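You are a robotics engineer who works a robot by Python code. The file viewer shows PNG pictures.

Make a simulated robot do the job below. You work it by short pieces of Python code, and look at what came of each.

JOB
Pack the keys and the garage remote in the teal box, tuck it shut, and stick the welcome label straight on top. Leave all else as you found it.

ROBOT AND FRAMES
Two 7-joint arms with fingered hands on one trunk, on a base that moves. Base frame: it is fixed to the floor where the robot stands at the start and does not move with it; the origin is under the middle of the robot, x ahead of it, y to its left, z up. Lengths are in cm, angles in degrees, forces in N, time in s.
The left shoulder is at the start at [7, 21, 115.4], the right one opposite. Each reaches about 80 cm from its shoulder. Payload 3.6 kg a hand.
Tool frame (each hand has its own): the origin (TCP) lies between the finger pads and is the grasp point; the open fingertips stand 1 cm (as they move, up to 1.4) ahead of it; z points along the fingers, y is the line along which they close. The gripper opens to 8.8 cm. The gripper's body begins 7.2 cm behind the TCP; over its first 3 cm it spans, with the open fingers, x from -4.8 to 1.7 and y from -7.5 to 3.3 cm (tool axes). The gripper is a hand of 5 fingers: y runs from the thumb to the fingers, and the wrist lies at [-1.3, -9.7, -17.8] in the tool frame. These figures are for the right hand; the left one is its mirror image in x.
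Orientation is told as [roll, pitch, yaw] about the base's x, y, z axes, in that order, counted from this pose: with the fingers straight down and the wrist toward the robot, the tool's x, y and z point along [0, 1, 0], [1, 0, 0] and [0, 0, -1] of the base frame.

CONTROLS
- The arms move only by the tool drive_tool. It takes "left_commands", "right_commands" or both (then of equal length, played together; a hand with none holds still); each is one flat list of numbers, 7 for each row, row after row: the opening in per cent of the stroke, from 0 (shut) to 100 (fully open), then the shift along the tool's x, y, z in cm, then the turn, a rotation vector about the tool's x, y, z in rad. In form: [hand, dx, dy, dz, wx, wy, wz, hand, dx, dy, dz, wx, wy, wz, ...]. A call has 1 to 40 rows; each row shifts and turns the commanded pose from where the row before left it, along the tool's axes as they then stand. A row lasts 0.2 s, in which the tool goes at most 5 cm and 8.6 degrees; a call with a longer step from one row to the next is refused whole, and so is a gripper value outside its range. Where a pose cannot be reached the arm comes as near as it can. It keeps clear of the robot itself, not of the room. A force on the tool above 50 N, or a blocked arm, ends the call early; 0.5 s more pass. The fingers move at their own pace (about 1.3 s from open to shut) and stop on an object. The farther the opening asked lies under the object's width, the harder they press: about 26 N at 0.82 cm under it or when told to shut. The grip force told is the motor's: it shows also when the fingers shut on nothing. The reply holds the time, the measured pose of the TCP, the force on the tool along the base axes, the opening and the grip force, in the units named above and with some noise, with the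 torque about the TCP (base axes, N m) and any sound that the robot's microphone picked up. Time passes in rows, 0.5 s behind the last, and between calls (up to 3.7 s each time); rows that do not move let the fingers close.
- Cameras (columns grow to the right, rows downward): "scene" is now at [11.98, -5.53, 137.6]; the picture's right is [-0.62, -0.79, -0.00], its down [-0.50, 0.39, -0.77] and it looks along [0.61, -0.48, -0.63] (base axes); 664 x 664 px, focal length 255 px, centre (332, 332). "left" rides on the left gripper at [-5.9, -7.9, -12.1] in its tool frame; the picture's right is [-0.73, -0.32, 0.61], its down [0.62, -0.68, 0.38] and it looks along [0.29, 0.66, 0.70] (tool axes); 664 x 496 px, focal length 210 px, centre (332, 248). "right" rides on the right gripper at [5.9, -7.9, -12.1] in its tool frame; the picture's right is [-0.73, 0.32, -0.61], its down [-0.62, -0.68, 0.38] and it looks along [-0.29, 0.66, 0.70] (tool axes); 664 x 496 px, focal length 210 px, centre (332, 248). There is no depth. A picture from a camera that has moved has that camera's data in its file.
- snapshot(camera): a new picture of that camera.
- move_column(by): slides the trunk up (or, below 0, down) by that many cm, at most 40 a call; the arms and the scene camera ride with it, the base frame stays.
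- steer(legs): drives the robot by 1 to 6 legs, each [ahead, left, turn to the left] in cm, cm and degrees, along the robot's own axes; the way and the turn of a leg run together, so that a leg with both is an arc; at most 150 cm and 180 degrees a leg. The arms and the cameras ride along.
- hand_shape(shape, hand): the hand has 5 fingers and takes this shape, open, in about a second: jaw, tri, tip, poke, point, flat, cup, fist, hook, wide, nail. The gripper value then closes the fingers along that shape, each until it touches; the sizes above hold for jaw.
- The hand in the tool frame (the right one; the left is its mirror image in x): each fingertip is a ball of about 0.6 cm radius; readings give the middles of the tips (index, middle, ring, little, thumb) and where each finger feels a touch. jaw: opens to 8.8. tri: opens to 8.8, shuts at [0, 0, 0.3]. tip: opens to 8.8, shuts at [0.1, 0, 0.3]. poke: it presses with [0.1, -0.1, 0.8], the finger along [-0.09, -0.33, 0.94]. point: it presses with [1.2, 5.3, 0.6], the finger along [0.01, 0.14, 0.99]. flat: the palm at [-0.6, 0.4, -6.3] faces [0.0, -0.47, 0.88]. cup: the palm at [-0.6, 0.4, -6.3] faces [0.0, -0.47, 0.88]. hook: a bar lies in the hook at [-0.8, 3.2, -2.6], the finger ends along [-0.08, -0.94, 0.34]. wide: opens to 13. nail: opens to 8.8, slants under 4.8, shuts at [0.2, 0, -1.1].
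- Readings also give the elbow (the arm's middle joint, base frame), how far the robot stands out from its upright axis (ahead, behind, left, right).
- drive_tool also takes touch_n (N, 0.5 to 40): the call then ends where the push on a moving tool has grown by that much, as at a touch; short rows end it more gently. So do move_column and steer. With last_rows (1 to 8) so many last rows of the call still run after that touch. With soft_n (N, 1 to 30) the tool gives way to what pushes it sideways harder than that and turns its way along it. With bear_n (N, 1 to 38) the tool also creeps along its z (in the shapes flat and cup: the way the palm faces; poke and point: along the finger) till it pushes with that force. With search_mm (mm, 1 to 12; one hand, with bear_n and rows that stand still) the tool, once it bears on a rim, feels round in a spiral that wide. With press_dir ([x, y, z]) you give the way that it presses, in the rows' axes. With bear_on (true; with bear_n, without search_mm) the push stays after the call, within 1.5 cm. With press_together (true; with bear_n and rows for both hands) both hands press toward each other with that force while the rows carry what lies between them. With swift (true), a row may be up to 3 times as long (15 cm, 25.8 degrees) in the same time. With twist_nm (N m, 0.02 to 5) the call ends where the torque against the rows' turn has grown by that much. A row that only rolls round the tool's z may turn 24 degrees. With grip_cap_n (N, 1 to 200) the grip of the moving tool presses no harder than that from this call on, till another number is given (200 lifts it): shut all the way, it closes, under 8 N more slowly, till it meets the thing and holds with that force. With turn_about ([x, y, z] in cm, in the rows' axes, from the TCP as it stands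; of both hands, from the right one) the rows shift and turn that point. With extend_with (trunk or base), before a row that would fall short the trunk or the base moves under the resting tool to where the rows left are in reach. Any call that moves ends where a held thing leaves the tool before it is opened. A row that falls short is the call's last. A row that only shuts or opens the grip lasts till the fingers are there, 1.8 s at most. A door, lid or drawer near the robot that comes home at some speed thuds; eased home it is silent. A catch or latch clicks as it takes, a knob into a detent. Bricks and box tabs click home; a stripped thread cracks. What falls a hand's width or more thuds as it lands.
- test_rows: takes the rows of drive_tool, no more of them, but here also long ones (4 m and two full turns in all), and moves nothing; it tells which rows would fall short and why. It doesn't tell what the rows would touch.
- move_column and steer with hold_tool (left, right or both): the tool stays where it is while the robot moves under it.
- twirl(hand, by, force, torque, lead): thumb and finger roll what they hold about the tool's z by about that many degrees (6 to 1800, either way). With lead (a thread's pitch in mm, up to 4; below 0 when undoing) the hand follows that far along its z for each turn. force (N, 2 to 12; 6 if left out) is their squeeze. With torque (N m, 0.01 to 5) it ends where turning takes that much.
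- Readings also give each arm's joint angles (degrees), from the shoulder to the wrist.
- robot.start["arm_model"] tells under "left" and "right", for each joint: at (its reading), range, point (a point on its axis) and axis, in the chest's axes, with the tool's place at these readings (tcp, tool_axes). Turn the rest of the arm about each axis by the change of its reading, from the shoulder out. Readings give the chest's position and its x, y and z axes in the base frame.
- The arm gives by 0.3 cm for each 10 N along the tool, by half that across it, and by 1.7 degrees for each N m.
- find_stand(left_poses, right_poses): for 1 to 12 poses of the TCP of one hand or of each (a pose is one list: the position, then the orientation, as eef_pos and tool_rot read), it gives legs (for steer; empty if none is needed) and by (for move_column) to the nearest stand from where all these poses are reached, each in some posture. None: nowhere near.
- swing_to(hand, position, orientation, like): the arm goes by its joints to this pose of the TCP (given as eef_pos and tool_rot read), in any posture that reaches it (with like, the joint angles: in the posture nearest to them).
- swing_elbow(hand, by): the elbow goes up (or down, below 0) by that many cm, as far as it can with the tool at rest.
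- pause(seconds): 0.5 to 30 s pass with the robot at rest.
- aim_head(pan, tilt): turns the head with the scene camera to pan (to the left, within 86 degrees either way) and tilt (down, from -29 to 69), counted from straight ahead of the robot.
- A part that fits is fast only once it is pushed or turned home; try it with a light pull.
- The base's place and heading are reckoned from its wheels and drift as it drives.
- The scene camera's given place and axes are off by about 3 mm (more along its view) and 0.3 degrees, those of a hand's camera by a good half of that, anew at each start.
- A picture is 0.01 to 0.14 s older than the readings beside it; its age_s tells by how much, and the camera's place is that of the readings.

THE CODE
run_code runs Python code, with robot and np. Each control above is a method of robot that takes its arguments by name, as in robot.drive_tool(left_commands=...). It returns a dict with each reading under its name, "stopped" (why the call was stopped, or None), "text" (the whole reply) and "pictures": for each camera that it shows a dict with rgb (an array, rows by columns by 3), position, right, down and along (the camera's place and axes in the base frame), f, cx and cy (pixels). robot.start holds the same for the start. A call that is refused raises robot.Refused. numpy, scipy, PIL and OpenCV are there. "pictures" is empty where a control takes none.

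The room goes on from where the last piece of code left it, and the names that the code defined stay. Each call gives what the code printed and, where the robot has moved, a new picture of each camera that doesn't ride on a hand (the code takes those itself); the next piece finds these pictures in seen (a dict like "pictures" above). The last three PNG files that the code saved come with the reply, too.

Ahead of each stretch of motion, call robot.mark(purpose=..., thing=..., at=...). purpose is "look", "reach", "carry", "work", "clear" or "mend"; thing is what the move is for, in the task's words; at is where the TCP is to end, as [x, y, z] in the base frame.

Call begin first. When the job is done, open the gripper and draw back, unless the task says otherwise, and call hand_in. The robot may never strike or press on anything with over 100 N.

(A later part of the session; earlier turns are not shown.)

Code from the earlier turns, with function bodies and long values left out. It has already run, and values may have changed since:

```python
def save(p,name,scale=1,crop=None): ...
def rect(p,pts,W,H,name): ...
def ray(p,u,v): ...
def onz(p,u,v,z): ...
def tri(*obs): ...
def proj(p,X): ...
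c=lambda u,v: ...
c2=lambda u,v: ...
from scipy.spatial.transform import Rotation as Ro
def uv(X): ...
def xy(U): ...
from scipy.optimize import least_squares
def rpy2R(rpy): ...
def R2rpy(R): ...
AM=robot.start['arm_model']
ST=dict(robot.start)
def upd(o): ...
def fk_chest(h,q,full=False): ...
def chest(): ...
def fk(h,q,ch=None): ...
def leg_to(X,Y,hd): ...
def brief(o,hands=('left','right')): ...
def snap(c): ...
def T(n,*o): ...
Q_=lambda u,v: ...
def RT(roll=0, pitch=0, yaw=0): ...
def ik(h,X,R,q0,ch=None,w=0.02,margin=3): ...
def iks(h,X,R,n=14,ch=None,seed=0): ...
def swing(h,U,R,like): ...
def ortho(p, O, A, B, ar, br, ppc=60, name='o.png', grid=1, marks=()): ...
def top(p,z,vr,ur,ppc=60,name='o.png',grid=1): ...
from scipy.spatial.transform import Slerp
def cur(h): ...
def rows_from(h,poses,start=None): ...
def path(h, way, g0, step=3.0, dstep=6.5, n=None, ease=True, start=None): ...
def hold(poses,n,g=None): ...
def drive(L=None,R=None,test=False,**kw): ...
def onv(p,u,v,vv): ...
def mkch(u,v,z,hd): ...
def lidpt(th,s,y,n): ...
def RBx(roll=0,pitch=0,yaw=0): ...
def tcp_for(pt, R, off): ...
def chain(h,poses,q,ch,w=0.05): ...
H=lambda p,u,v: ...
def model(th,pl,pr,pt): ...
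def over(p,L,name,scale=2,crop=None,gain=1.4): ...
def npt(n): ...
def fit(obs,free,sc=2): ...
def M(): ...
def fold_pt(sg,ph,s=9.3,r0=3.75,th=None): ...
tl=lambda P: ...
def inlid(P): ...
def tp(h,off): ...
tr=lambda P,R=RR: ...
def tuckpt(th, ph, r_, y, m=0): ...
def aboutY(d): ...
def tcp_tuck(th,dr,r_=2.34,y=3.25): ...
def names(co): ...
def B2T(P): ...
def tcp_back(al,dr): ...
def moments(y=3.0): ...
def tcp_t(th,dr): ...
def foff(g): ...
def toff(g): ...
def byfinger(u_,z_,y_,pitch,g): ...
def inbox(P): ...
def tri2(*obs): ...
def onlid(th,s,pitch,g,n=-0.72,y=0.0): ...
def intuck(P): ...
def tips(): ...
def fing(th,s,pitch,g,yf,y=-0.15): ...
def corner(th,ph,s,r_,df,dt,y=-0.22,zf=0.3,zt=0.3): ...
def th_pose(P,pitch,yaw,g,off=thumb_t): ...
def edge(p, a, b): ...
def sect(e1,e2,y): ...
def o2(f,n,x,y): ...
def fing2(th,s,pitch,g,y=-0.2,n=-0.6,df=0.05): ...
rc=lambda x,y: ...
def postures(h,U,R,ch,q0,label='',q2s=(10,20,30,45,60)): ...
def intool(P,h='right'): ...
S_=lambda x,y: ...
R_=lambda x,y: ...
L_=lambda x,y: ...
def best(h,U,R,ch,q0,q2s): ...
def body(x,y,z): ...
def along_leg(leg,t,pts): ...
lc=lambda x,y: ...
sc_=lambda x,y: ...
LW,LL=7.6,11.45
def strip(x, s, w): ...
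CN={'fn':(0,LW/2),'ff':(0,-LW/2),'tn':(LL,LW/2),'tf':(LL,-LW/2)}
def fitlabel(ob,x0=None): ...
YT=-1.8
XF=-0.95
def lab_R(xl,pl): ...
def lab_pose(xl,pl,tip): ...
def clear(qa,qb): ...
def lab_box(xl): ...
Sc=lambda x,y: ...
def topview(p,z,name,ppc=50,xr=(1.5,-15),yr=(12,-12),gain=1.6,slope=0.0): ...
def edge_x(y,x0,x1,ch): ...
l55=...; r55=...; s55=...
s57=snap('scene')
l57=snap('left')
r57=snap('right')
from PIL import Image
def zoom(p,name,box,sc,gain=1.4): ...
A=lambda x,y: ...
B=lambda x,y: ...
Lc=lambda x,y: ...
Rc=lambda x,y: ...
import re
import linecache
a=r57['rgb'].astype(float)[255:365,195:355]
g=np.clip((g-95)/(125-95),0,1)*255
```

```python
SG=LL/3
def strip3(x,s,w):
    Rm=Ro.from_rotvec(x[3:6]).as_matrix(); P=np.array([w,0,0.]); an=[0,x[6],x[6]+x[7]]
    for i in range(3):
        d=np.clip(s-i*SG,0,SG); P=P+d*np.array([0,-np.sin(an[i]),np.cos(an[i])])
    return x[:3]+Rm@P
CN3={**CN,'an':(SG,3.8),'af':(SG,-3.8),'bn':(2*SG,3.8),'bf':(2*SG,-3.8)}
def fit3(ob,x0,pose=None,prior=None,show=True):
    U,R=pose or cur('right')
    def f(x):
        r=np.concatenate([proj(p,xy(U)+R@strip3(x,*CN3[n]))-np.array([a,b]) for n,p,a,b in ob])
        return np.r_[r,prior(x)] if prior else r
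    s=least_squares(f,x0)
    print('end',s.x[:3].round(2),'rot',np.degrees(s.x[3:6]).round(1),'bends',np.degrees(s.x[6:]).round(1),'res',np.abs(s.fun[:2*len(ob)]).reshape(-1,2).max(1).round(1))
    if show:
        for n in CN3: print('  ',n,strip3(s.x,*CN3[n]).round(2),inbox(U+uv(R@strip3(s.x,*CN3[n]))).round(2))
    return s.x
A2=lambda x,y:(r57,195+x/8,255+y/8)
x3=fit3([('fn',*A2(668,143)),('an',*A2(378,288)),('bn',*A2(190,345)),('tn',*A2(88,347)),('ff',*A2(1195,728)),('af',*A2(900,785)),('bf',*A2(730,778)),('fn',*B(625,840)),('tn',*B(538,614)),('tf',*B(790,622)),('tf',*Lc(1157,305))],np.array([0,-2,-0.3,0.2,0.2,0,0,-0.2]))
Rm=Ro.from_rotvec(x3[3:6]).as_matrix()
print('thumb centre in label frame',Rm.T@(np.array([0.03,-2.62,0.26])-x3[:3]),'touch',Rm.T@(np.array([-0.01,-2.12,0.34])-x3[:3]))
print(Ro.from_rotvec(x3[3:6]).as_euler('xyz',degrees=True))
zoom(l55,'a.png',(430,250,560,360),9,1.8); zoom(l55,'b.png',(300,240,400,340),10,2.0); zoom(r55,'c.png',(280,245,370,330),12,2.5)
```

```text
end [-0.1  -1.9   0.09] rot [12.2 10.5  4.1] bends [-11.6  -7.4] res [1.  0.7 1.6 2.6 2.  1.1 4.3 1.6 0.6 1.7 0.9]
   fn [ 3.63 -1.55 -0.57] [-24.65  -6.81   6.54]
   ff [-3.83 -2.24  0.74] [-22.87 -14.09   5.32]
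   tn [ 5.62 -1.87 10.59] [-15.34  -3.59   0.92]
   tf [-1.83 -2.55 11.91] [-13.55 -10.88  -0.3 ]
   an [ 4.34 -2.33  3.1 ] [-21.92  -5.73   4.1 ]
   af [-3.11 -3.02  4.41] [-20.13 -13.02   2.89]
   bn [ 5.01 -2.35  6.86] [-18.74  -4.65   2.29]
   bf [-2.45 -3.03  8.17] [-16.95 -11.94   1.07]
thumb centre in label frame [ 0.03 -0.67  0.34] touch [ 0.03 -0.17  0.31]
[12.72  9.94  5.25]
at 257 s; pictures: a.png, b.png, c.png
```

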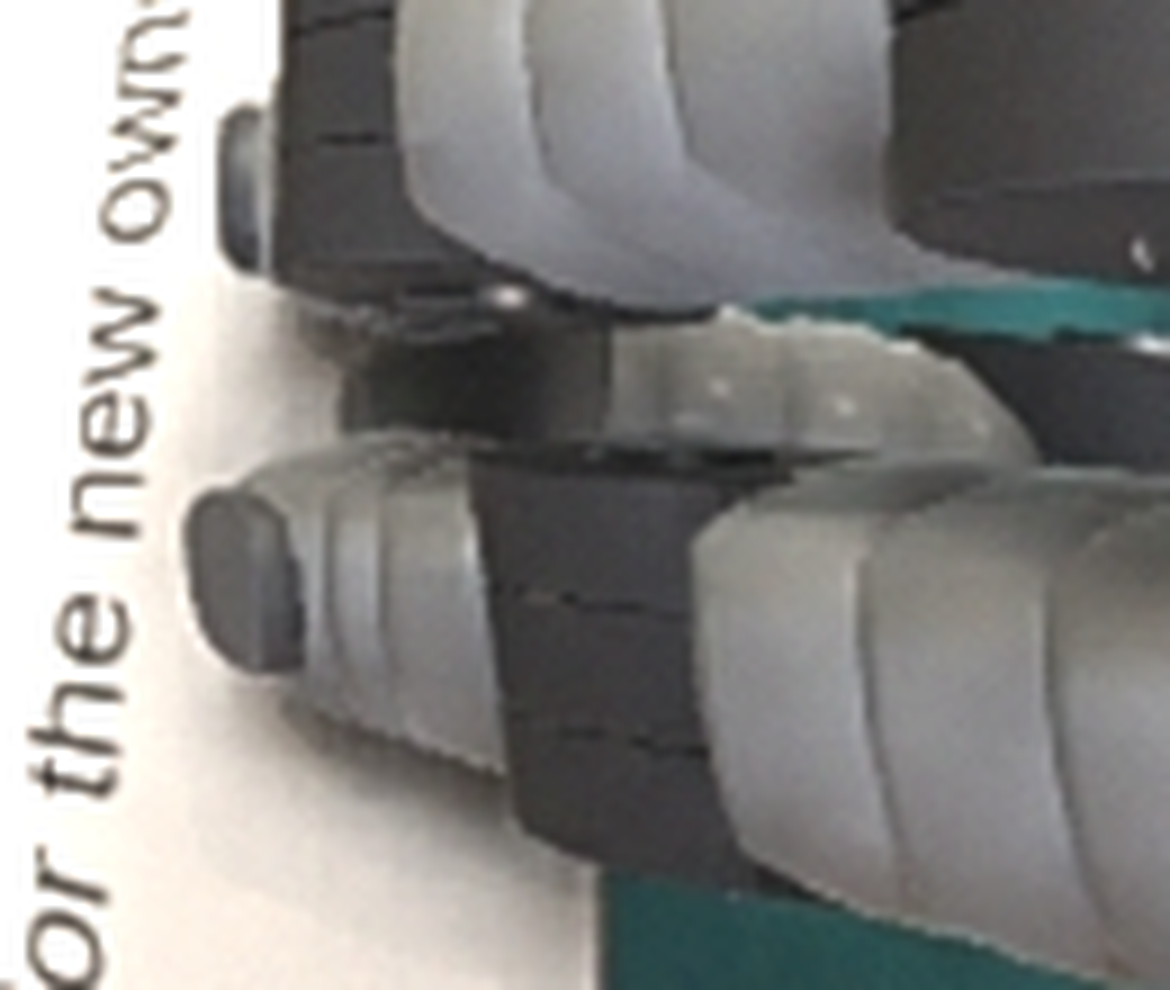

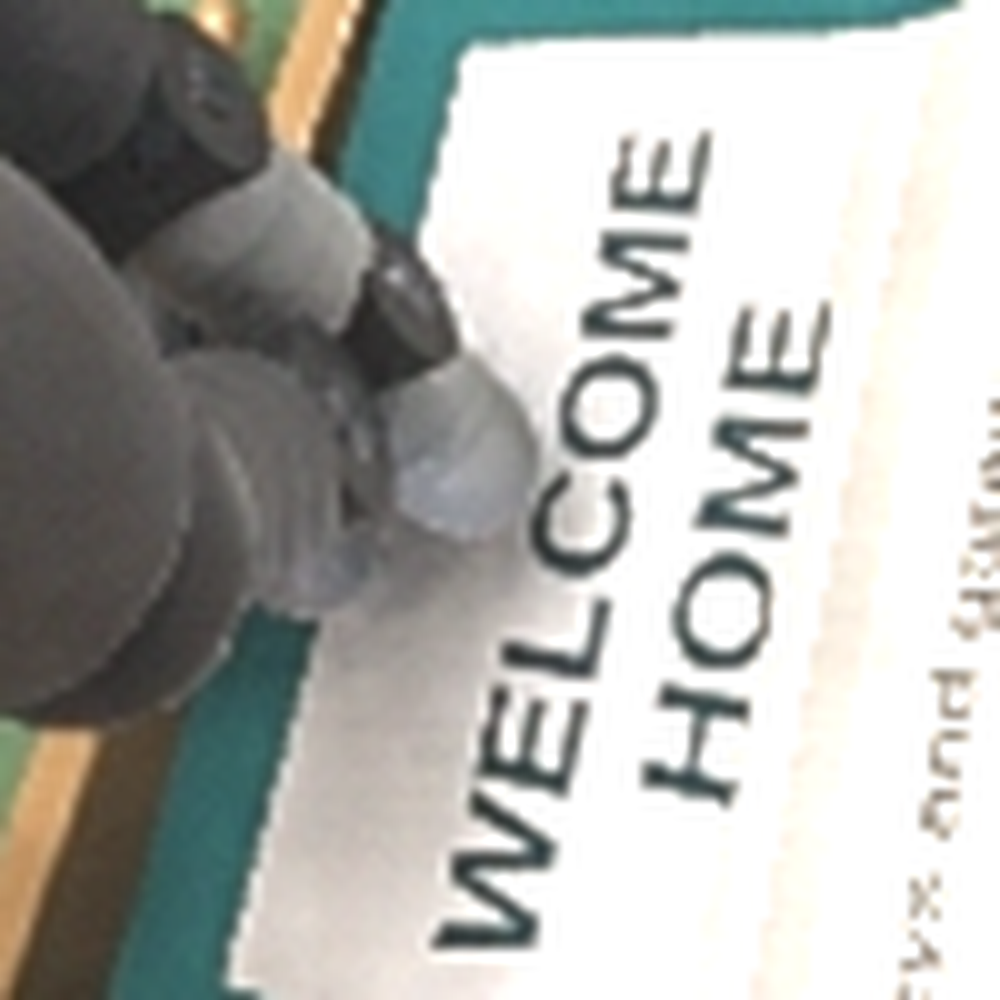

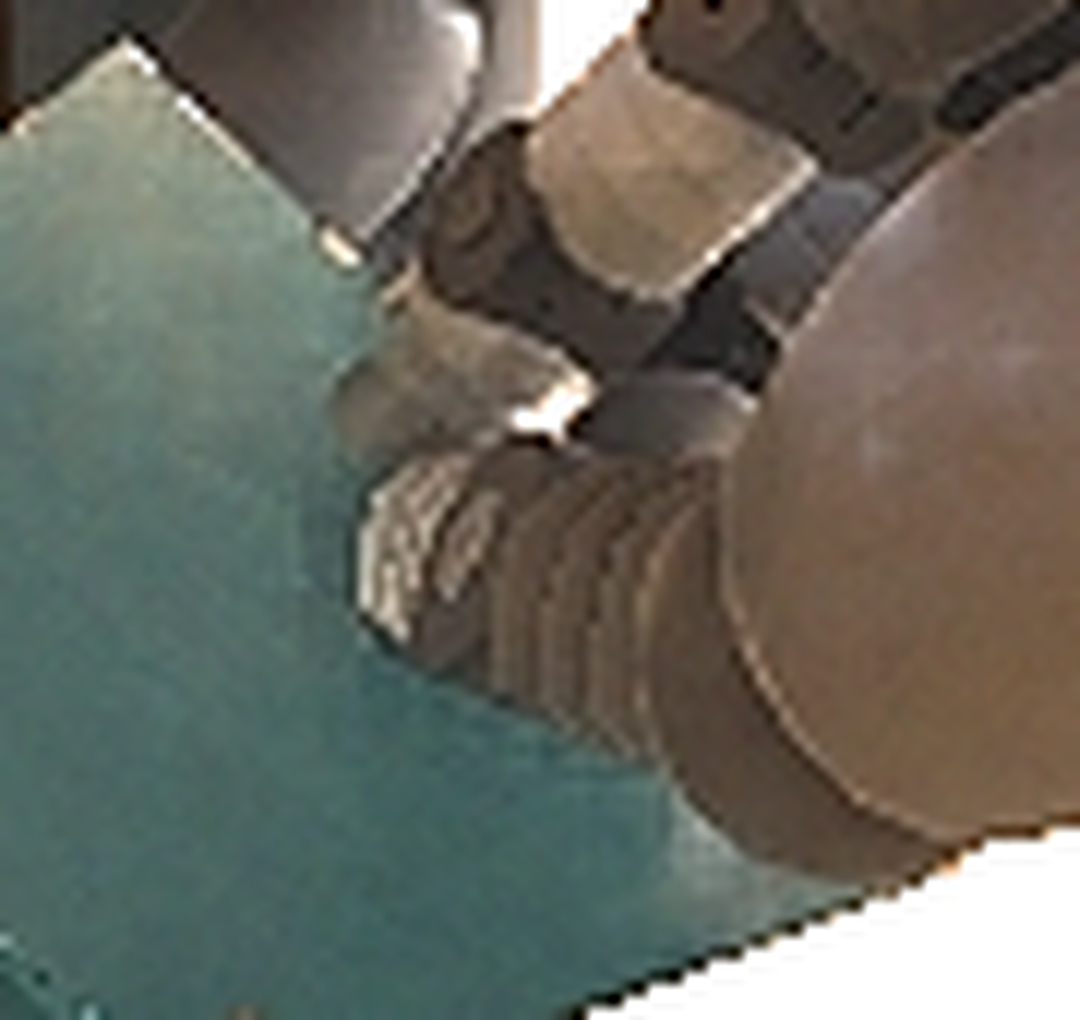

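```python
A2=lambda x,y:(r57,195+x/8+0.7,255+y/8+3.7); B=lambda x,y:(s57,295+x/9+0.7,320+y/9+1.9); Lc=lambda x,y:(l57,x/2,y/2); Rc=lambda x,y:(r57,x/2+0.7,y/2+3.7)
fit([o2(B,'BLt',240,175),o2(B,'BRt',835,268),o2(B,'FLt',88,490),o2(B,'FLb',100,583),o2(Rc,'FLt',125,421),o2(Rc,'FLb',2,527),o2(Rc,'FRb',458,793),o2(Rc,'FRt',532,689),o2(Lc,'BRt',713,390),o2(Lc,'BLt',556,985)],['u','v','yaw'])
x3=fit3([('fn',*A2(668,143)),('an',*A2(378,288)),('bn',*A2(190,345)),('tn',*A2(88,347)),('ff',*A2(1195,728)),('af',*A2(900,785)),('fn',*B(625,840)),('tn',*B(538,614)),('tf',*B(790,622)),('tf',*Lc(1157,305))],x3)
Rm=Ro.from_rotvec(x3[3:6]).as_matrix()
print('thumb centre in label frame',Rm.T@(np.array([0.03,-2.62,0.26])-x3[:3]),'touch',Rm.T@(np.array([-0.01,-2.12,0.34])-x3[:3]))
for n,a,b in [('BRt',(703,393),(713,390)),('BLt',(541,960),(556,985)),('lidFR',(1108,350),(1159,340))]:
    print(n,inbox(uv(onz(l55,a[0]/2,a[1]/2,86.1))).round(2),inbox(uv(onz(l57,b[0]/2,b[1]/2,86.1))).round(2))
topview(l55,-0.1,'a.png'); topview(l57,-0.1,'b.png'); zoom(l57,'c.png',(560,95,664,255),7,1.5)
```

```text
{'u': 59.25, 'v': 28.54, 'z': 86.1, 'yaw': 7.17, 'tilt': 0, 'th': 0, 'pl': 90.33, 'pr': 98.64, 'pt': 90} res px [4.7 1.1 0.2 1.3 3.2 1.6 1.7 3.2 1.6 2.1]
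end [-0.29 -2.07  0.16] rot [12.3 10.6  4.6] bends [ -9.7 -10.6] res [0.7 0.7 0.3 2.  1.6 0.4 0.1 0.7 0.5 1.6]
   fn [ 3.43 -1.7  -0.5 ] [-24.58  -6.58   6.39]
   ff [-4.01 -2.45  0.82] [-22.9  -13.88   5.1 ]
   tn [ 5.45 -2.06 10.64] [-15.27  -3.45   0.73]
   tf [-1.99 -2.81 11.97] [-13.6  -10.75  -0.55]
   an [ 4.16 -2.47  3.16] [-21.84  -5.52   3.95]
   af [-3.28 -3.23  4.49] [-20.16 -12.82   2.66]
   bn [ 4.85 -2.62  6.91] [-18.71  -4.47   2.03]
   bf [-2.6  -3.37  8.24] [-17.04 -11.77   0.74]
thumb centre in label frame [ 0.24 -0.53  0.27] touch [ 0.24 -0.02  0.24]
BRt [  0.75 -10.83   0.  ] [  0.24 -11.02   0.  ]
BLt [ 1.04 10.96  0.  ] [ 0.15 10.93  0.  ]
lidFR [-12.64  -9.13   0.  ] [-13.45  -9.3    0.  ]
at 257 s; pictures: a.png, b.png, c.png
```

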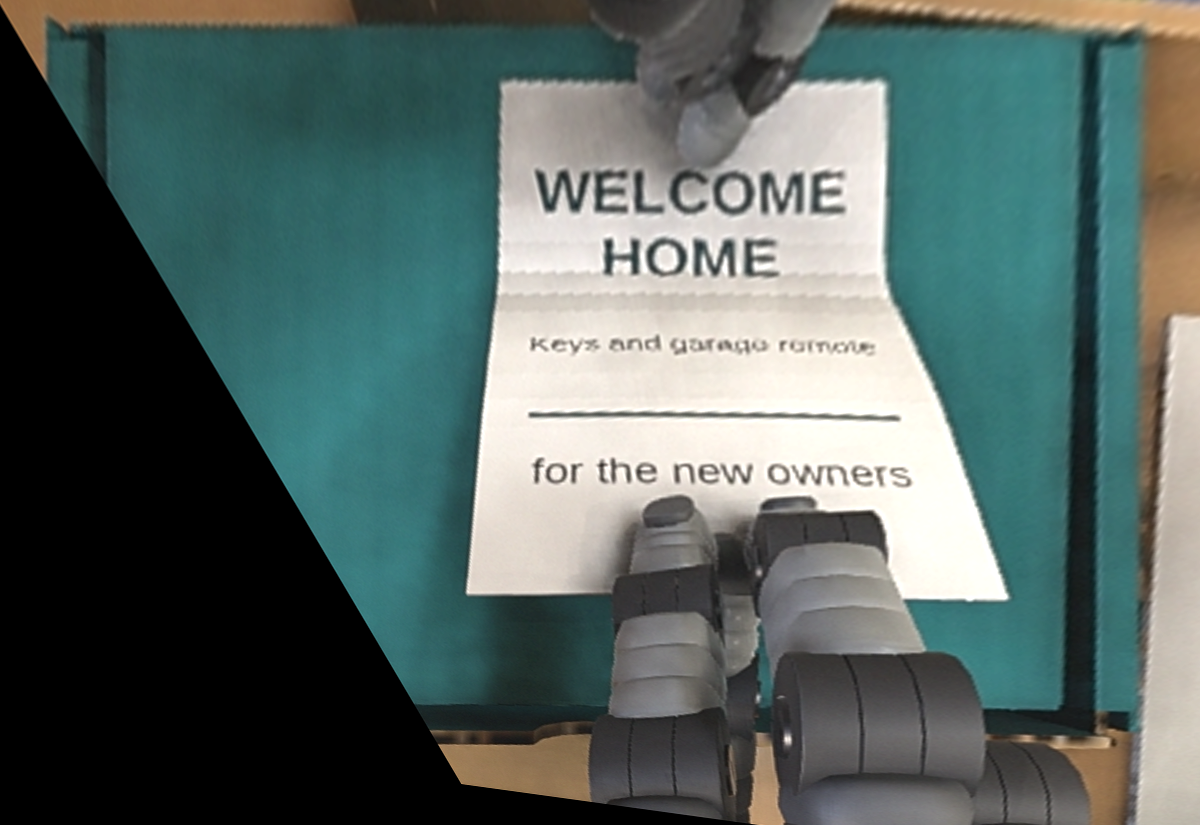

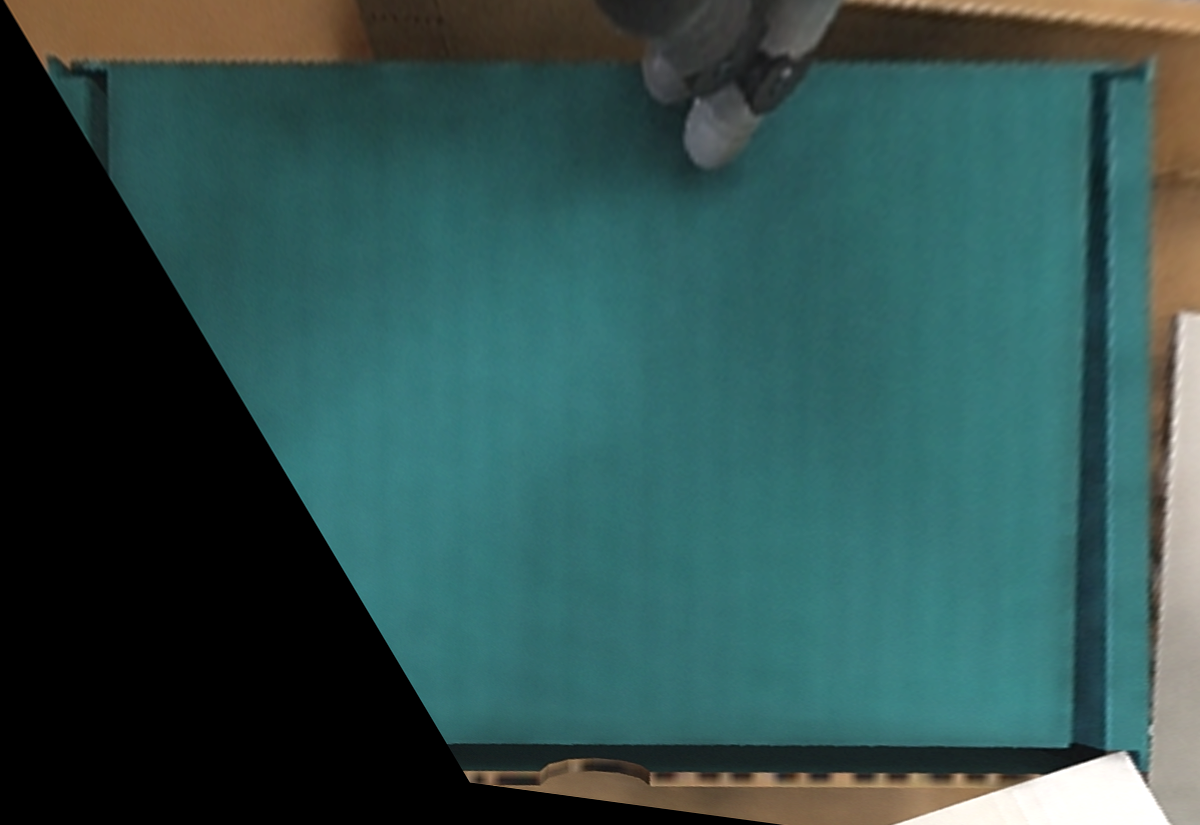

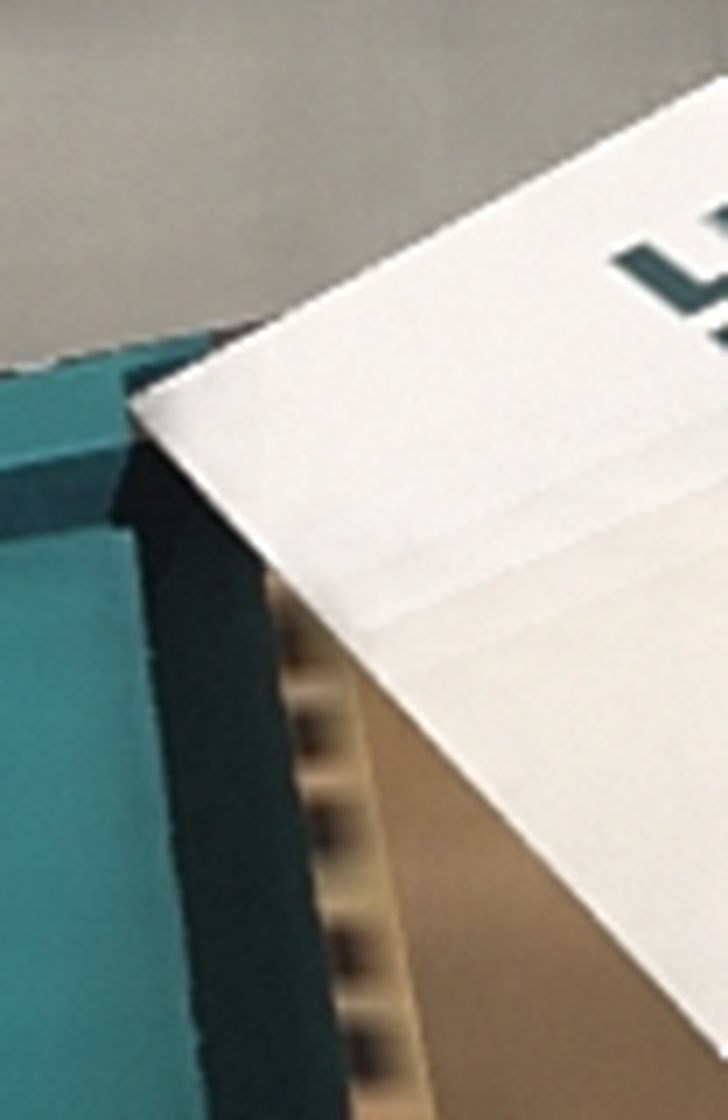

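```python
Ua,Ra=cur('right')
robot.mark(purpose='mend',thing='welcome label: pinch it again',at=xy(Ua).tolist())
o=drive(R=[(Ua,Ra,g) for g in (36,27,18,10,4,0,0)],grip_cap_n=5); brief(o); print(o['right_fingertips'])
s58=snap('scene'); l58=snap('left'); r58=snap('right')
zoom(r58,'a.png',(190,230,380,390),6); zoom(s58,'b.png',(295,320,425,440),9); save(l58,'c.png',2)
```

```text
stopped: None | clock 262.8 | base [-5.43, 13.82, 16.9] chest [-4.92, 13.7, 125.09]
left uv [58.25 26.57 86.94] rot [0.0, -2.2, -31.8] F [2.7, 0.8, 5.3] T [0.1, -0.02, 0.02] gap 0.01 gf 25.5 q [41.6, 8.9, -34.0, 63.9, 44.6, -60.5, -26.8] elb [ 22.9   42.23 103.71]
right uv [37.74 15.94 93.72] rot [-0.1, -61.5, 23.5] F [-0.2, 0.3, 0.1] T [0.01, 0.01, 0.01] gap 0.72 gf 4.4 q [-8.5, 24.3, -54.1, 115.7, 86.5, 51.4, -84.3] elb [  5.81 -16.34  96.12]
  >> left_mean force: [1.62, 0.77, 5.33]
  >> left_still pressing with: 6
  >> right_mean force: [0.09, 0.03, 0.03]
  >> right_touch: [[0.67, 0.14, 0.15], [-0.81, 0.29, 0.07], -, -, [0.09, 0.18, 0.25]]
  >> right joints allow a turn about the tool's z of: [80.0, -100.0]
[[0.65, 0.7, 0.22], [-0.83, 0.75, 0.27], [-2.03, -0.42, -5.28], [-3.08, -0.51, -5.8], [0.08, -0.46, 0.06]]
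at 263 s; pictures: scene, a.png, b.png, c.png
```

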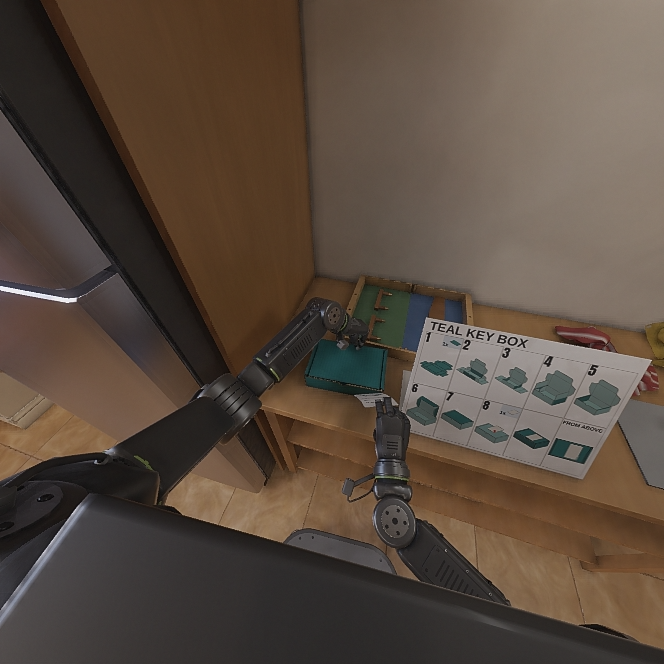

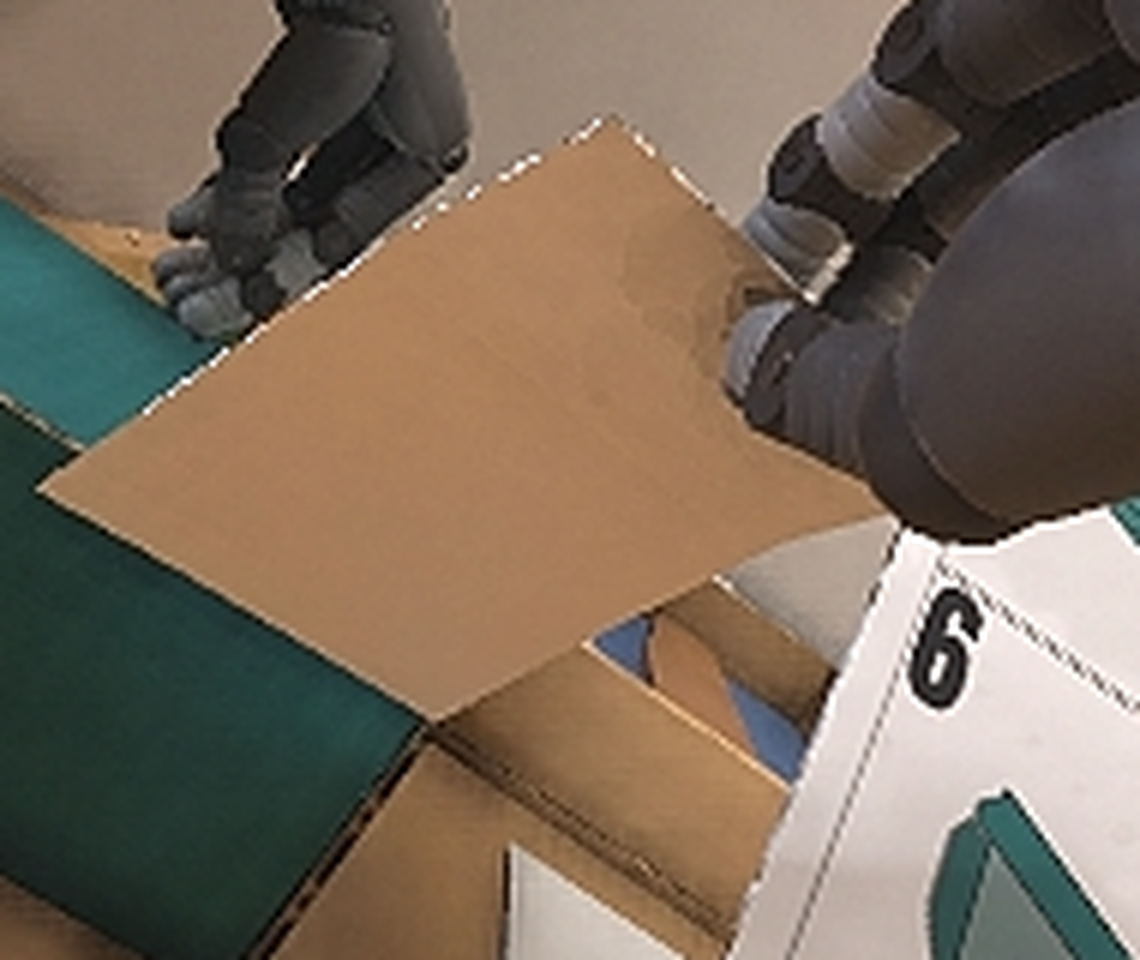

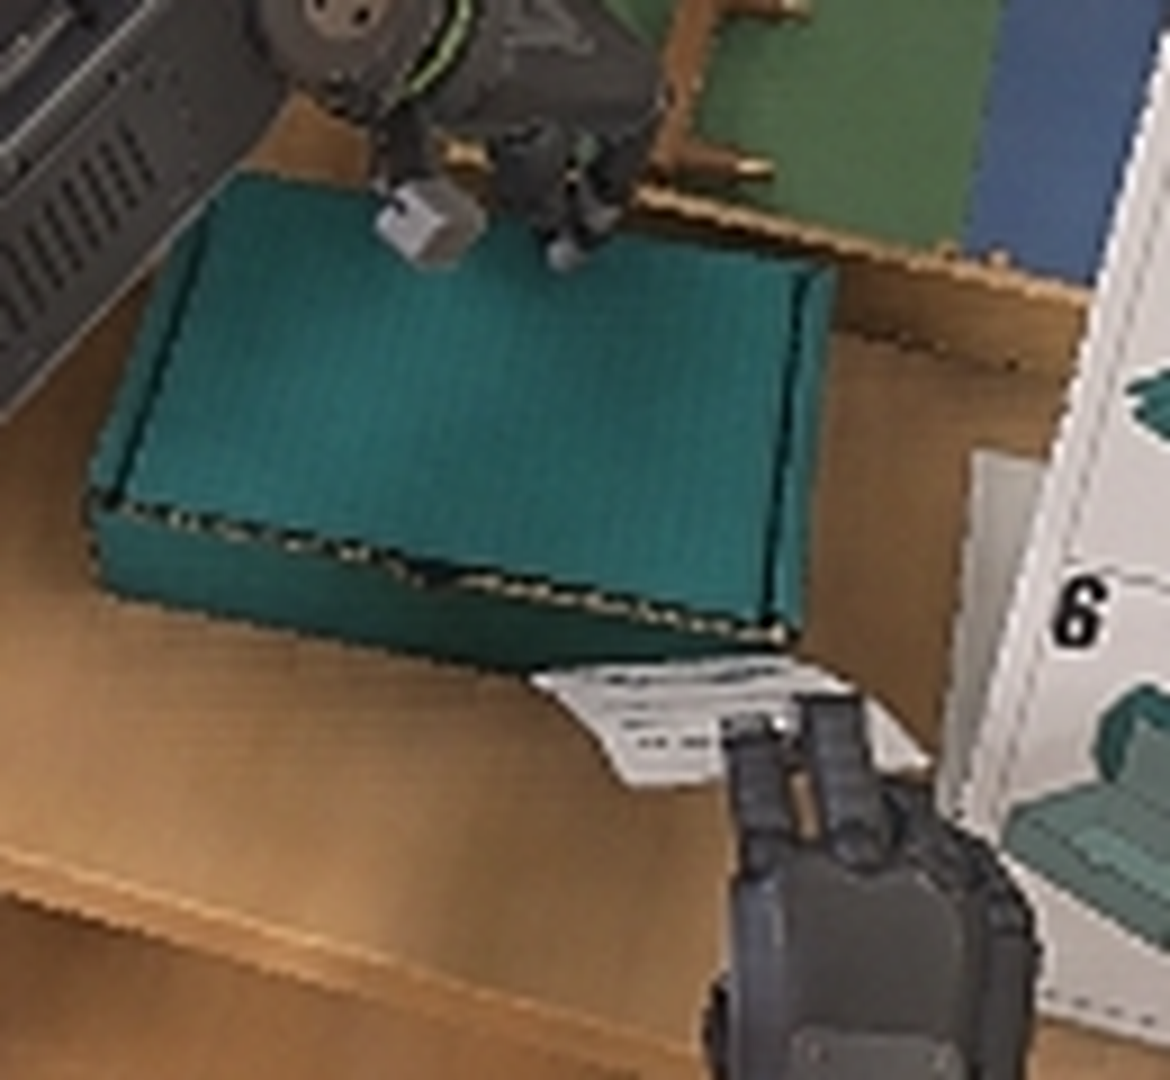

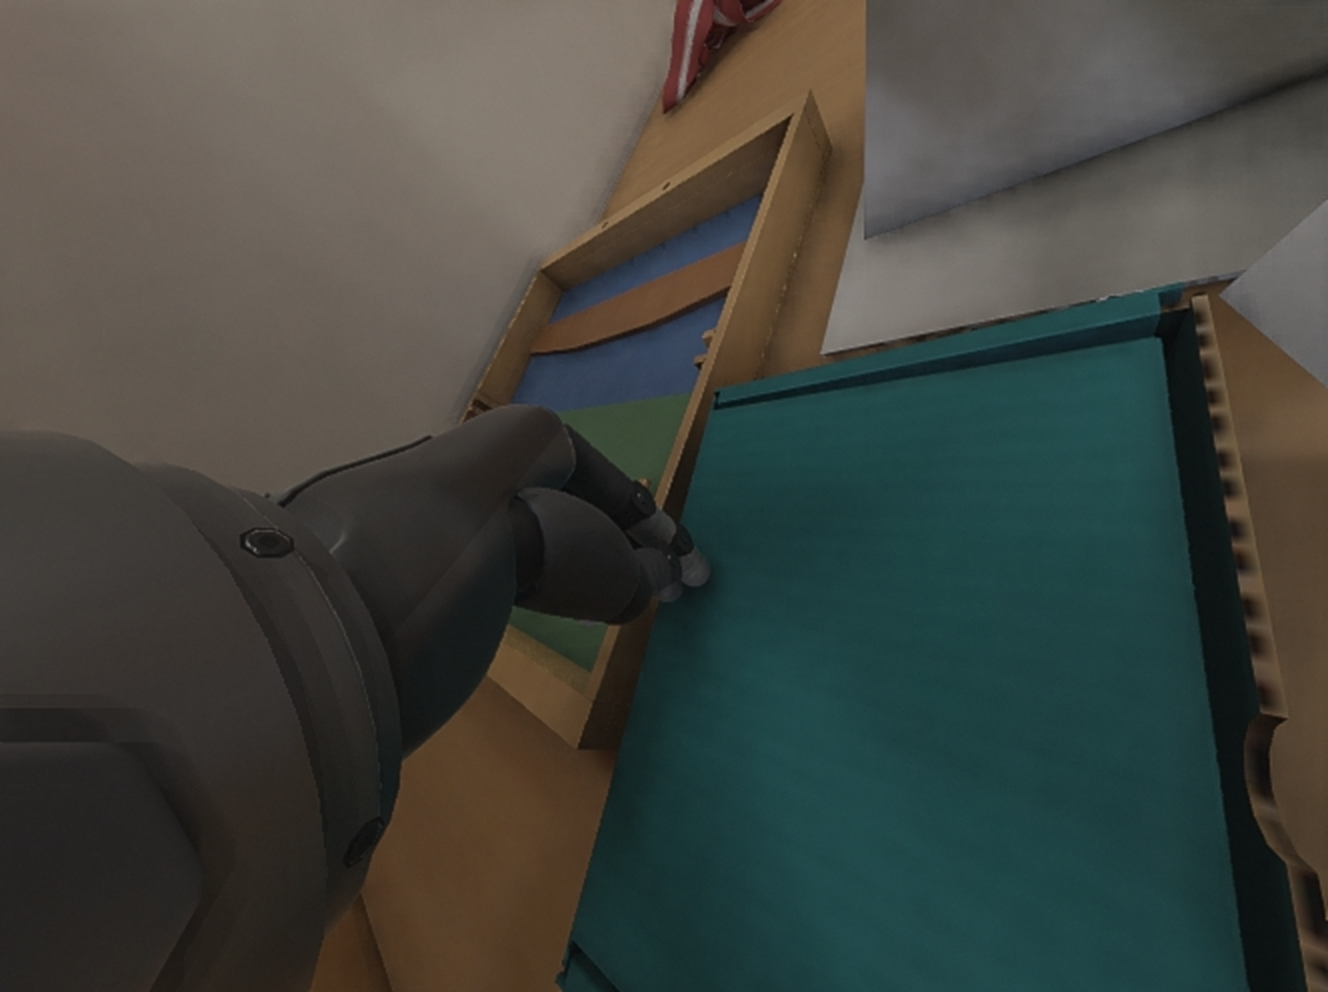

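```python
A2=lambda x,y:(r58,190+x/6+0.7,230+y/6+3.7); B=lambda x,y:(s58,295+x/9+0.7,320+y/9+1.9); Lc=lambda x,y:(l58,x/2,y/2)
x3=fit3([('fn',*A2(610,115)),('tn',*A2(35,490)),('tf',*A2(432,722)),('fn',*B(625,787)),('tn',*B(530,678)),('tf',*B(790,657)),('ff',*B(930,763)),('tf',*Lc(1222,295))],np.array([0,0,0,0.1,0.2,0.05,0.3,0.1]),prior=lambda x:[3*(x[7]-x[6]/3)])
Rm=Ro.from_rotvec(x3[3:6]).as_matrix()
for n,P in zip(['index','middle','ring','little','thumb'],o['right_fingertips']): print(n,(Rm.T@(np.array(P)-x3[:3])).round(2))
def lab_lines(x):
    return [[tp('right',strip3(x,*CN3[n])) for n in ('fn','an','bn','tn','tf','bf','af','ff','fn')],[tp('right',strip3(x,*CN3[n])) for n in ('an','af')],[tp('right',strip3(x,*CN3[n])) for n in ('bn','bf')]]
rr=dict(r58); rr['cx']=r58['cx']-0.7; rr['cy']=r58['cy']-3.7
over(rr,lab_lines(x3),'a.png',scale=6,crop=(190,230,380,390))
```

```text
end [-0.14  0.29 -0.04] rot [10.6 11.2 -3.1] bends [11.8  3.9] res [0.1 0.5 0.3 0.3 0.4 0.3 0.2 0.4]
   fn [ 3.58  0.15 -0.79] [-23.95  -6.33   8.13]
   ff [-3.87  0.43  0.71] [-21.64 -13.55   7.66]
   tn [ 5.55 -3.73  9.71] [-16.85  -3.51  -0.3 ]
   tf [-1.89 -3.46 11.21] [-14.54 -10.74  -0.77]
   an [ 4.29 -0.56  2.89] [-21.16  -5.28   5.74]
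   af [-3.15 -0.29  4.39] [-18.85 -12.51   5.28]
   bn [ 4.94 -2.03  6.35] [-18.91  -4.37   2.8 ]
   bf [-2.51 -1.75  7.85] [-16.59 -11.59   2.33]
index [0.71 0.5  0.32]
middle [-0.75  0.46  0.09]
ring [-0.79 -1.76 -5.27]
little [-1.71 -2.02 -5.95]
thumb [ 0.23 -0.7   0.28]
at 263 s; pictures: a.png
```

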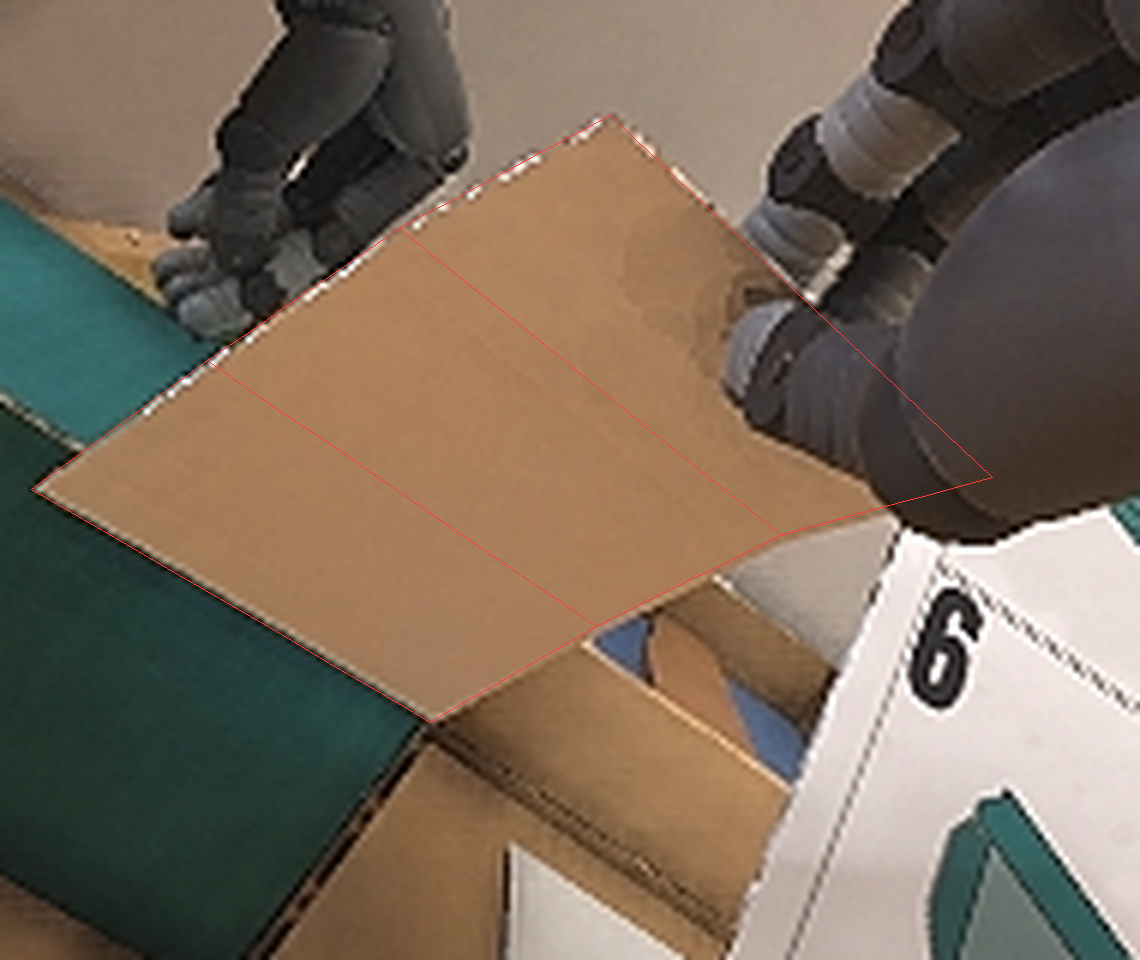

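```python
print({h:[j['range'] for j in (AM[h]['joints'] if 'joints' in AM[h] else [])] for h in ('left','right')})
qa=np.array(ST['left_joint angles'])
for P in ([-3.4,-1.8,0.9],[-10.5,-1.8,0.7]):
  for pt_,yw in [(-2,-70),(-2,-80),(-10,-80),(-20,-80),(-2,-90),(-20,-90)]:
    Rq=RBx(0,pt_,yw)
    print(P,pt_,yw,'cam',inbox(B2T(P)+uv(Rq@np.array([-5.9,-7.9,-12.1]))).round(1),[(list(qq),el) for qq,el in best('left',B2T(P),Rq,chest(),qa,(0,10,20))])
```

```text
{'left': [], 'right': []}
[-3.4, -1.8, 0.9] -2 -70 cam [-11.8   4.   12.7] [([40, 0, -15, 58, 43, -76, -59], [23.0, 38.0, 104.0]), ([45, 10, -36, 58, 61, -67, -52], [24.0, 43.0, 105.0]), ([59, 20, -72, 58, 90, -50, -46], [26.0, 47.0, 111.0])]
[-3.4, -1.8, 0.9] -2 -80 cam [-10.7   5.4  12.7] [([45, 0, -16, 50, 48, -79, -70], [25.0, 38.0, 105.0]), ([51, 10, -43, 50, 72, -69, -64], [26.0, 43.0, 107.0])]
[-3.4, -1.8, 0.9] -10 -80 cam [-10.9   6.9  11.4] [([43, 0, -11, 50, 52, -79, -76], [24.0, 39.0, 105.0]), ([47, 10, -35, 49, 75, -68, -71], [25.0, 43.0, 106.0]), ([67, 20, -90, 50, 127, -46, -76], [28.0, 47.0, 113.0])]
[-3.4, -1.8, 0.9] -20 -80 cam [-11.2   8.6   9.6] [([42, 0, -4, 47, 59, -78, -84], [24.0, 39.0, 104.0]), ([45, 10, -30, 47, 83, -68, -81], [24.0, 43.0, 105.0]), ([58, 20, -72, 47, 124, -52, -85], [26.0, 47.0, 110.0])]
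[-3.4, -1.8, 0.9] -2 -90 cam [-9.3  6.5 12.7] [([52, 0, -21, 38, 55, -81, -81], [27.0, 39.0, 108.0]), ([60, 10, -62, 38, 94, -67, -77], [28.0, 43.0, 111.0])]
[-3.4, -1.8, 0.9] -20 -90 cam [-9.3  9.8  9.6] [([53, 0, -8, 25, 64, -81, -98], [28.0, 39.0, 109.0]), ([62, 10, -71, 25, 127, -68, -99], [28.0, 42.0, 111.0])]
[-10.5, -1.8, 0.7] -2 -70 cam [-18.9   4.   12.5] [([25, 0, -12, 83, 38, -85, -54], [17.0, 38.0, 98.0]), ([28, 10, -25, 83, 48, -77, -46], [18.0, 42.0, 100.0]), ([35, 20, -41, 83, 60, -67, -38], [19.0, 47.0, 102.0])]
[-10.5, -1.8, 0.7] -2 -80 cam [-17.8   5.4  12.5] [([28, 0, -12, 77, 42, -89, -63], [18.0, 38.0, 99.0]), ([32, 10, -26, 77, 54, -80, -56], [19.0, 43.0, 101.0]), ([39, 20, -44, 77, 68, -69, -50], [20.0, 47.0, 103.0])]
[-10.5, -1.8, 0.7] -10 -80 cam [-18.    6.9  11.2] [([26, 0, -8, 77, 48, -87, -68], [18.0, 38.0, 99.0]), ([29, 10, -22, 77, 60, -78, -62], [18.0, 43.0, 100.0]), ([35, 20, -38, 77, 73, -67, -57], [19.0, 47.0, 102.0])]
[-10.5, -1.8, 0.7] -20 -80 cam [-18.3   8.6   9.4] [([24, 0, -3, 75, 56, -85, -75], [17.0, 38.0, 98.0]), ([26, 10, -17, 75, 69, -75, -70], [17.0, 43.0, 99.0]), ([31, 20, -34, 75, 83, -64, -67], [17.0, 47.0, 101.0])]
[-10.5, -1.8, 0.7] -2 -90 cam [-16.4   6.5  12.5] [([32, 0, -13, 71, 45, -92, -73], [20.0, 38.0, 101.0]), ([36, 10, -29, 71, 60, -84, -66], [21.0, 43.0, 102.0]), ([44, 20, -50, 71, 77, -71, -61], [22.0, 47.0, 105.0])]
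[-10.5, -1.8, 0.7] -20 -90 cam [-16.4   9.8   9.4] [([30, 0, -3, 66, 59, -91, -83], [19.0, 38.0, 100.0]), ([32, 10, -20, 66, 74, -81, -79], [19.0, 43.0, 101.0]), ([38, 20, -40, 66, 92, -69, -78], [20.0, 47.0, 103.0])]
at 263 s; pictures: none, as the robot has not moved
```

```python
def lab_pose3(x,pl,tip):
    R=lab_R(x,pl); return tcp_for(B2T(tip),R,strip3(x,LL,0)),R
xe=x3.copy(); xe[6]+=np.radians(3); xe[7]+=np.radians(1)
Ua,Ra=cur('right'); bx=B2T([1,0,0])-B2T([0,0,0]); by=B2T([0,1,0])-B2T([0,0,0])
Uh,Rh=lab_pose3(xe,-71,[XF-0.2,YT,2.2])
print(inbox(Uh),Ro.from_matrix(RBx().T@Rh).as_rotvec(degrees=True).round(1))
Rm1=Slerp([0,1],Ro.from_matrix([Ra,Rh]))
Rr=path('right',[(Ua-0.7*bx+[0,0,1.8],Rm1(0.12).as_matrix(),0),(B2T([-19.5,-7.0,9.6]),Rm1(0.55).as_matrix(),0),(Uh,Rh,0)],0,step=1.5,dstep=3)
for U_,R_,g_ in Rr: print(inbox(U_).round(1),[inbox(U_+uv(R_@strip3(xe,*CN3[n]))).round(1) for n in ('tn','tf')],'motor',(U_+uv(R_@np.array([0,-10.4,-12.7]))).round(1))
Ul,Rl=cur('left')
Lp=path('left',[(Ul+[0,0,2.0],Ul is None or Rl,0),(B2T([-3.0,4.8,5.5]),RBx(0,-12,-64),0)],0,n=len(Rr))
t_=drive(L=Lp,R=Rr,test=True); print(len(Rr),t_['text'])
```

```text
[-10.88  -1.66   7.66] [-81.3  -7.9   9.8]
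[-23.2  -9.8   8.3] [array([-17.4,  -3.7,   0.2]), array([-15.1, -10.9,  -0.3])] motor [21.8 12.2 91.1]
[-23.6  -9.8   9.3] [array([-17.4,  -3.8,   1.3]), array([-15.3, -11.1,   1. ])] motor [21.4 12.5 91.8]
[-23.4  -9.7   9.5] [array([-16.8,  -3.8,   1.7]), array([-14.9, -11.2,   1.4])] motor [21.6 13.2 91.4]
[-22.5  -9.1   9.5] [array([-15.5,  -3.5,   2. ]), array([-13.8, -10.9,   1.8])] motor [22.5 14.4 90.9]
[-21.4  -8.3   9.6] [array([-13.9,  -2.9,   2.3]), array([-12.4, -10.4,   2.1])] motor [23.6 15.8 90.4]
[-20.1  -7.4   9.6] [array([-12.2,  -2.3,   2.6]), array([-11. ,  -9.8,   2.4])] motor [24.9 17.3 89.9]
[-19.   -6.7   9.6] [array([-10.8,  -1.8,   2.8]), array([-9.8, -9.3,  2.7])] motor [26.  18.6 89.4]
[-18.   -6.    9.5] [array([-9.5, -1.3,  2.9]), array([-8.7, -8.8,  2.8])] motor [27.1 19.7 89. ]
[-16.9  -5.3   9.4] [array([-8.2, -0.8,  2.9]), array([-7.5, -8.3,  2.9])] motor [28.2 20.8 88.6]
[-15.8  -4.6   9.1] [array([-6.9, -0.2,  2.9]), array([-6.3, -7.8,  2.9])] motor [29.4 21.9 88.1]
[-14.7  -3.9   8.9] [array([-5.6,  0.3,  2.8]), array([-5.1, -7.3,  2.8])] motor [30.6 23.  87.5]
[-13.5  -3.2   8.5] [array([-4.2,  0.8,  2.7]), array([-3.9, -6.8,  2.6])] motor [31.8 24.1 86.9]
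[-12.3  -2.5   8.2] [array([-2.8,  1.3,  2.5]), array([-2.7, -6.2,  2.5])] motor [33.  25.3 86.2]
[-11.4  -1.9   7.8] [array([-1.7,  1.8,  2.3]), array([-1.7, -5.8,  2.3])] motor [34.1 26.2 85.6]
[-10.9  -1.7   7.7] [array([-1.1,  2. ,  2.2]), array([-1.2, -5.6,  2.2])] motor [34.6 26.7 85.3]
15 every row is in reach
left fingertips at the last pose, as now bent (base frame): [[48.9, 41.3, 91.1], [50.0, 42.1, 91.1], [51.2, 43.0, 91.3], [52.2, 43.9, 92.3], [49.7, 41.1, 91.6]]
right fingertips at the last pose, as now bent (base frame): [[44.1, 34.0, 94.4], [44.3, 32.5, 94.5], [38.8, 30.7, 94.1], [38.4, 29.7, 94.1], [43.9, 33.4, 93.4]]
at 263 s; pictures: scene
```

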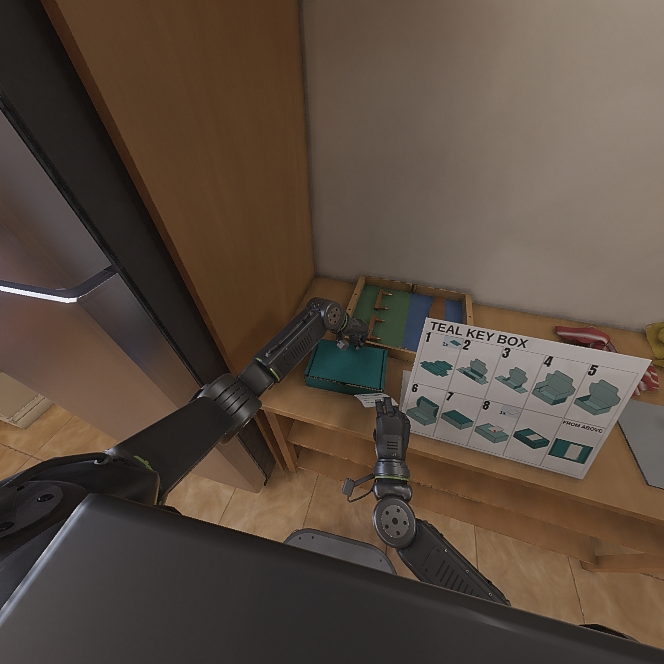

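```python
robot.mark(purpose='mend',thing='welcome label: carry it back over the lid',at=xy(Uh).tolist())
o=drive(L=Lp,R=Rr); brief(o); print(o['right_fingertips'])
s59=snap('scene'); l59=snap('left'); r59=snap('right')
save(l59,'a.png',2); zoom(r59,'b.png',(170,210,420,430),5); zoom(s59,'c.png',(295,320,415,420),10)
```

```text
stopped: None | clock 267.0 | base [-5.43, 13.82, 16.9] chest [-4.86, 13.88, 124.97]
left uv [55.56 32.99 91.23] rot [-0.5, -11.8, -47.3] F [0.0, -0.2, -0.1] T [0.01, -0.01, 0.03] gap 0.01 gf 26.2 q [39.6, 21.5, -29.1, 71.5, 70.8, -66.2, -50.5] elb [ 20.52  48.68 104.39]
right uv [48.75 25.52 93.79] rot [3.2, -81.8, 2.1] F [0.7, -0.2, -0.2] T [0.0, 0.01, -0.02] gap 0.52 gf 5.0 q [18.8, -5.2, -61.9, 61.5, 70.9, 79.8, -66.5] elb [17.29  1.24 96.64]
  >> right_touch: [[0.69, 0.19, 0.23], [-0.81, 0.18, 0.02], -, -, [0.1, 0.2, 0.2]]
  >> left joints allow a turn about the tool's z of: [40.0, -90.0]
  >> right joints allow a turn about the tool's z of: [0.0, -80.0]
[[0.66, 0.74, 0.29], [-0.87, 0.67, 0.19], [-2.03, -0.42, -5.28], [-3.08, -0.51, -5.8], [0.08, -0.46, 0.06]]
at 267 s; pictures: scene, a.png, b.png, c.png
```

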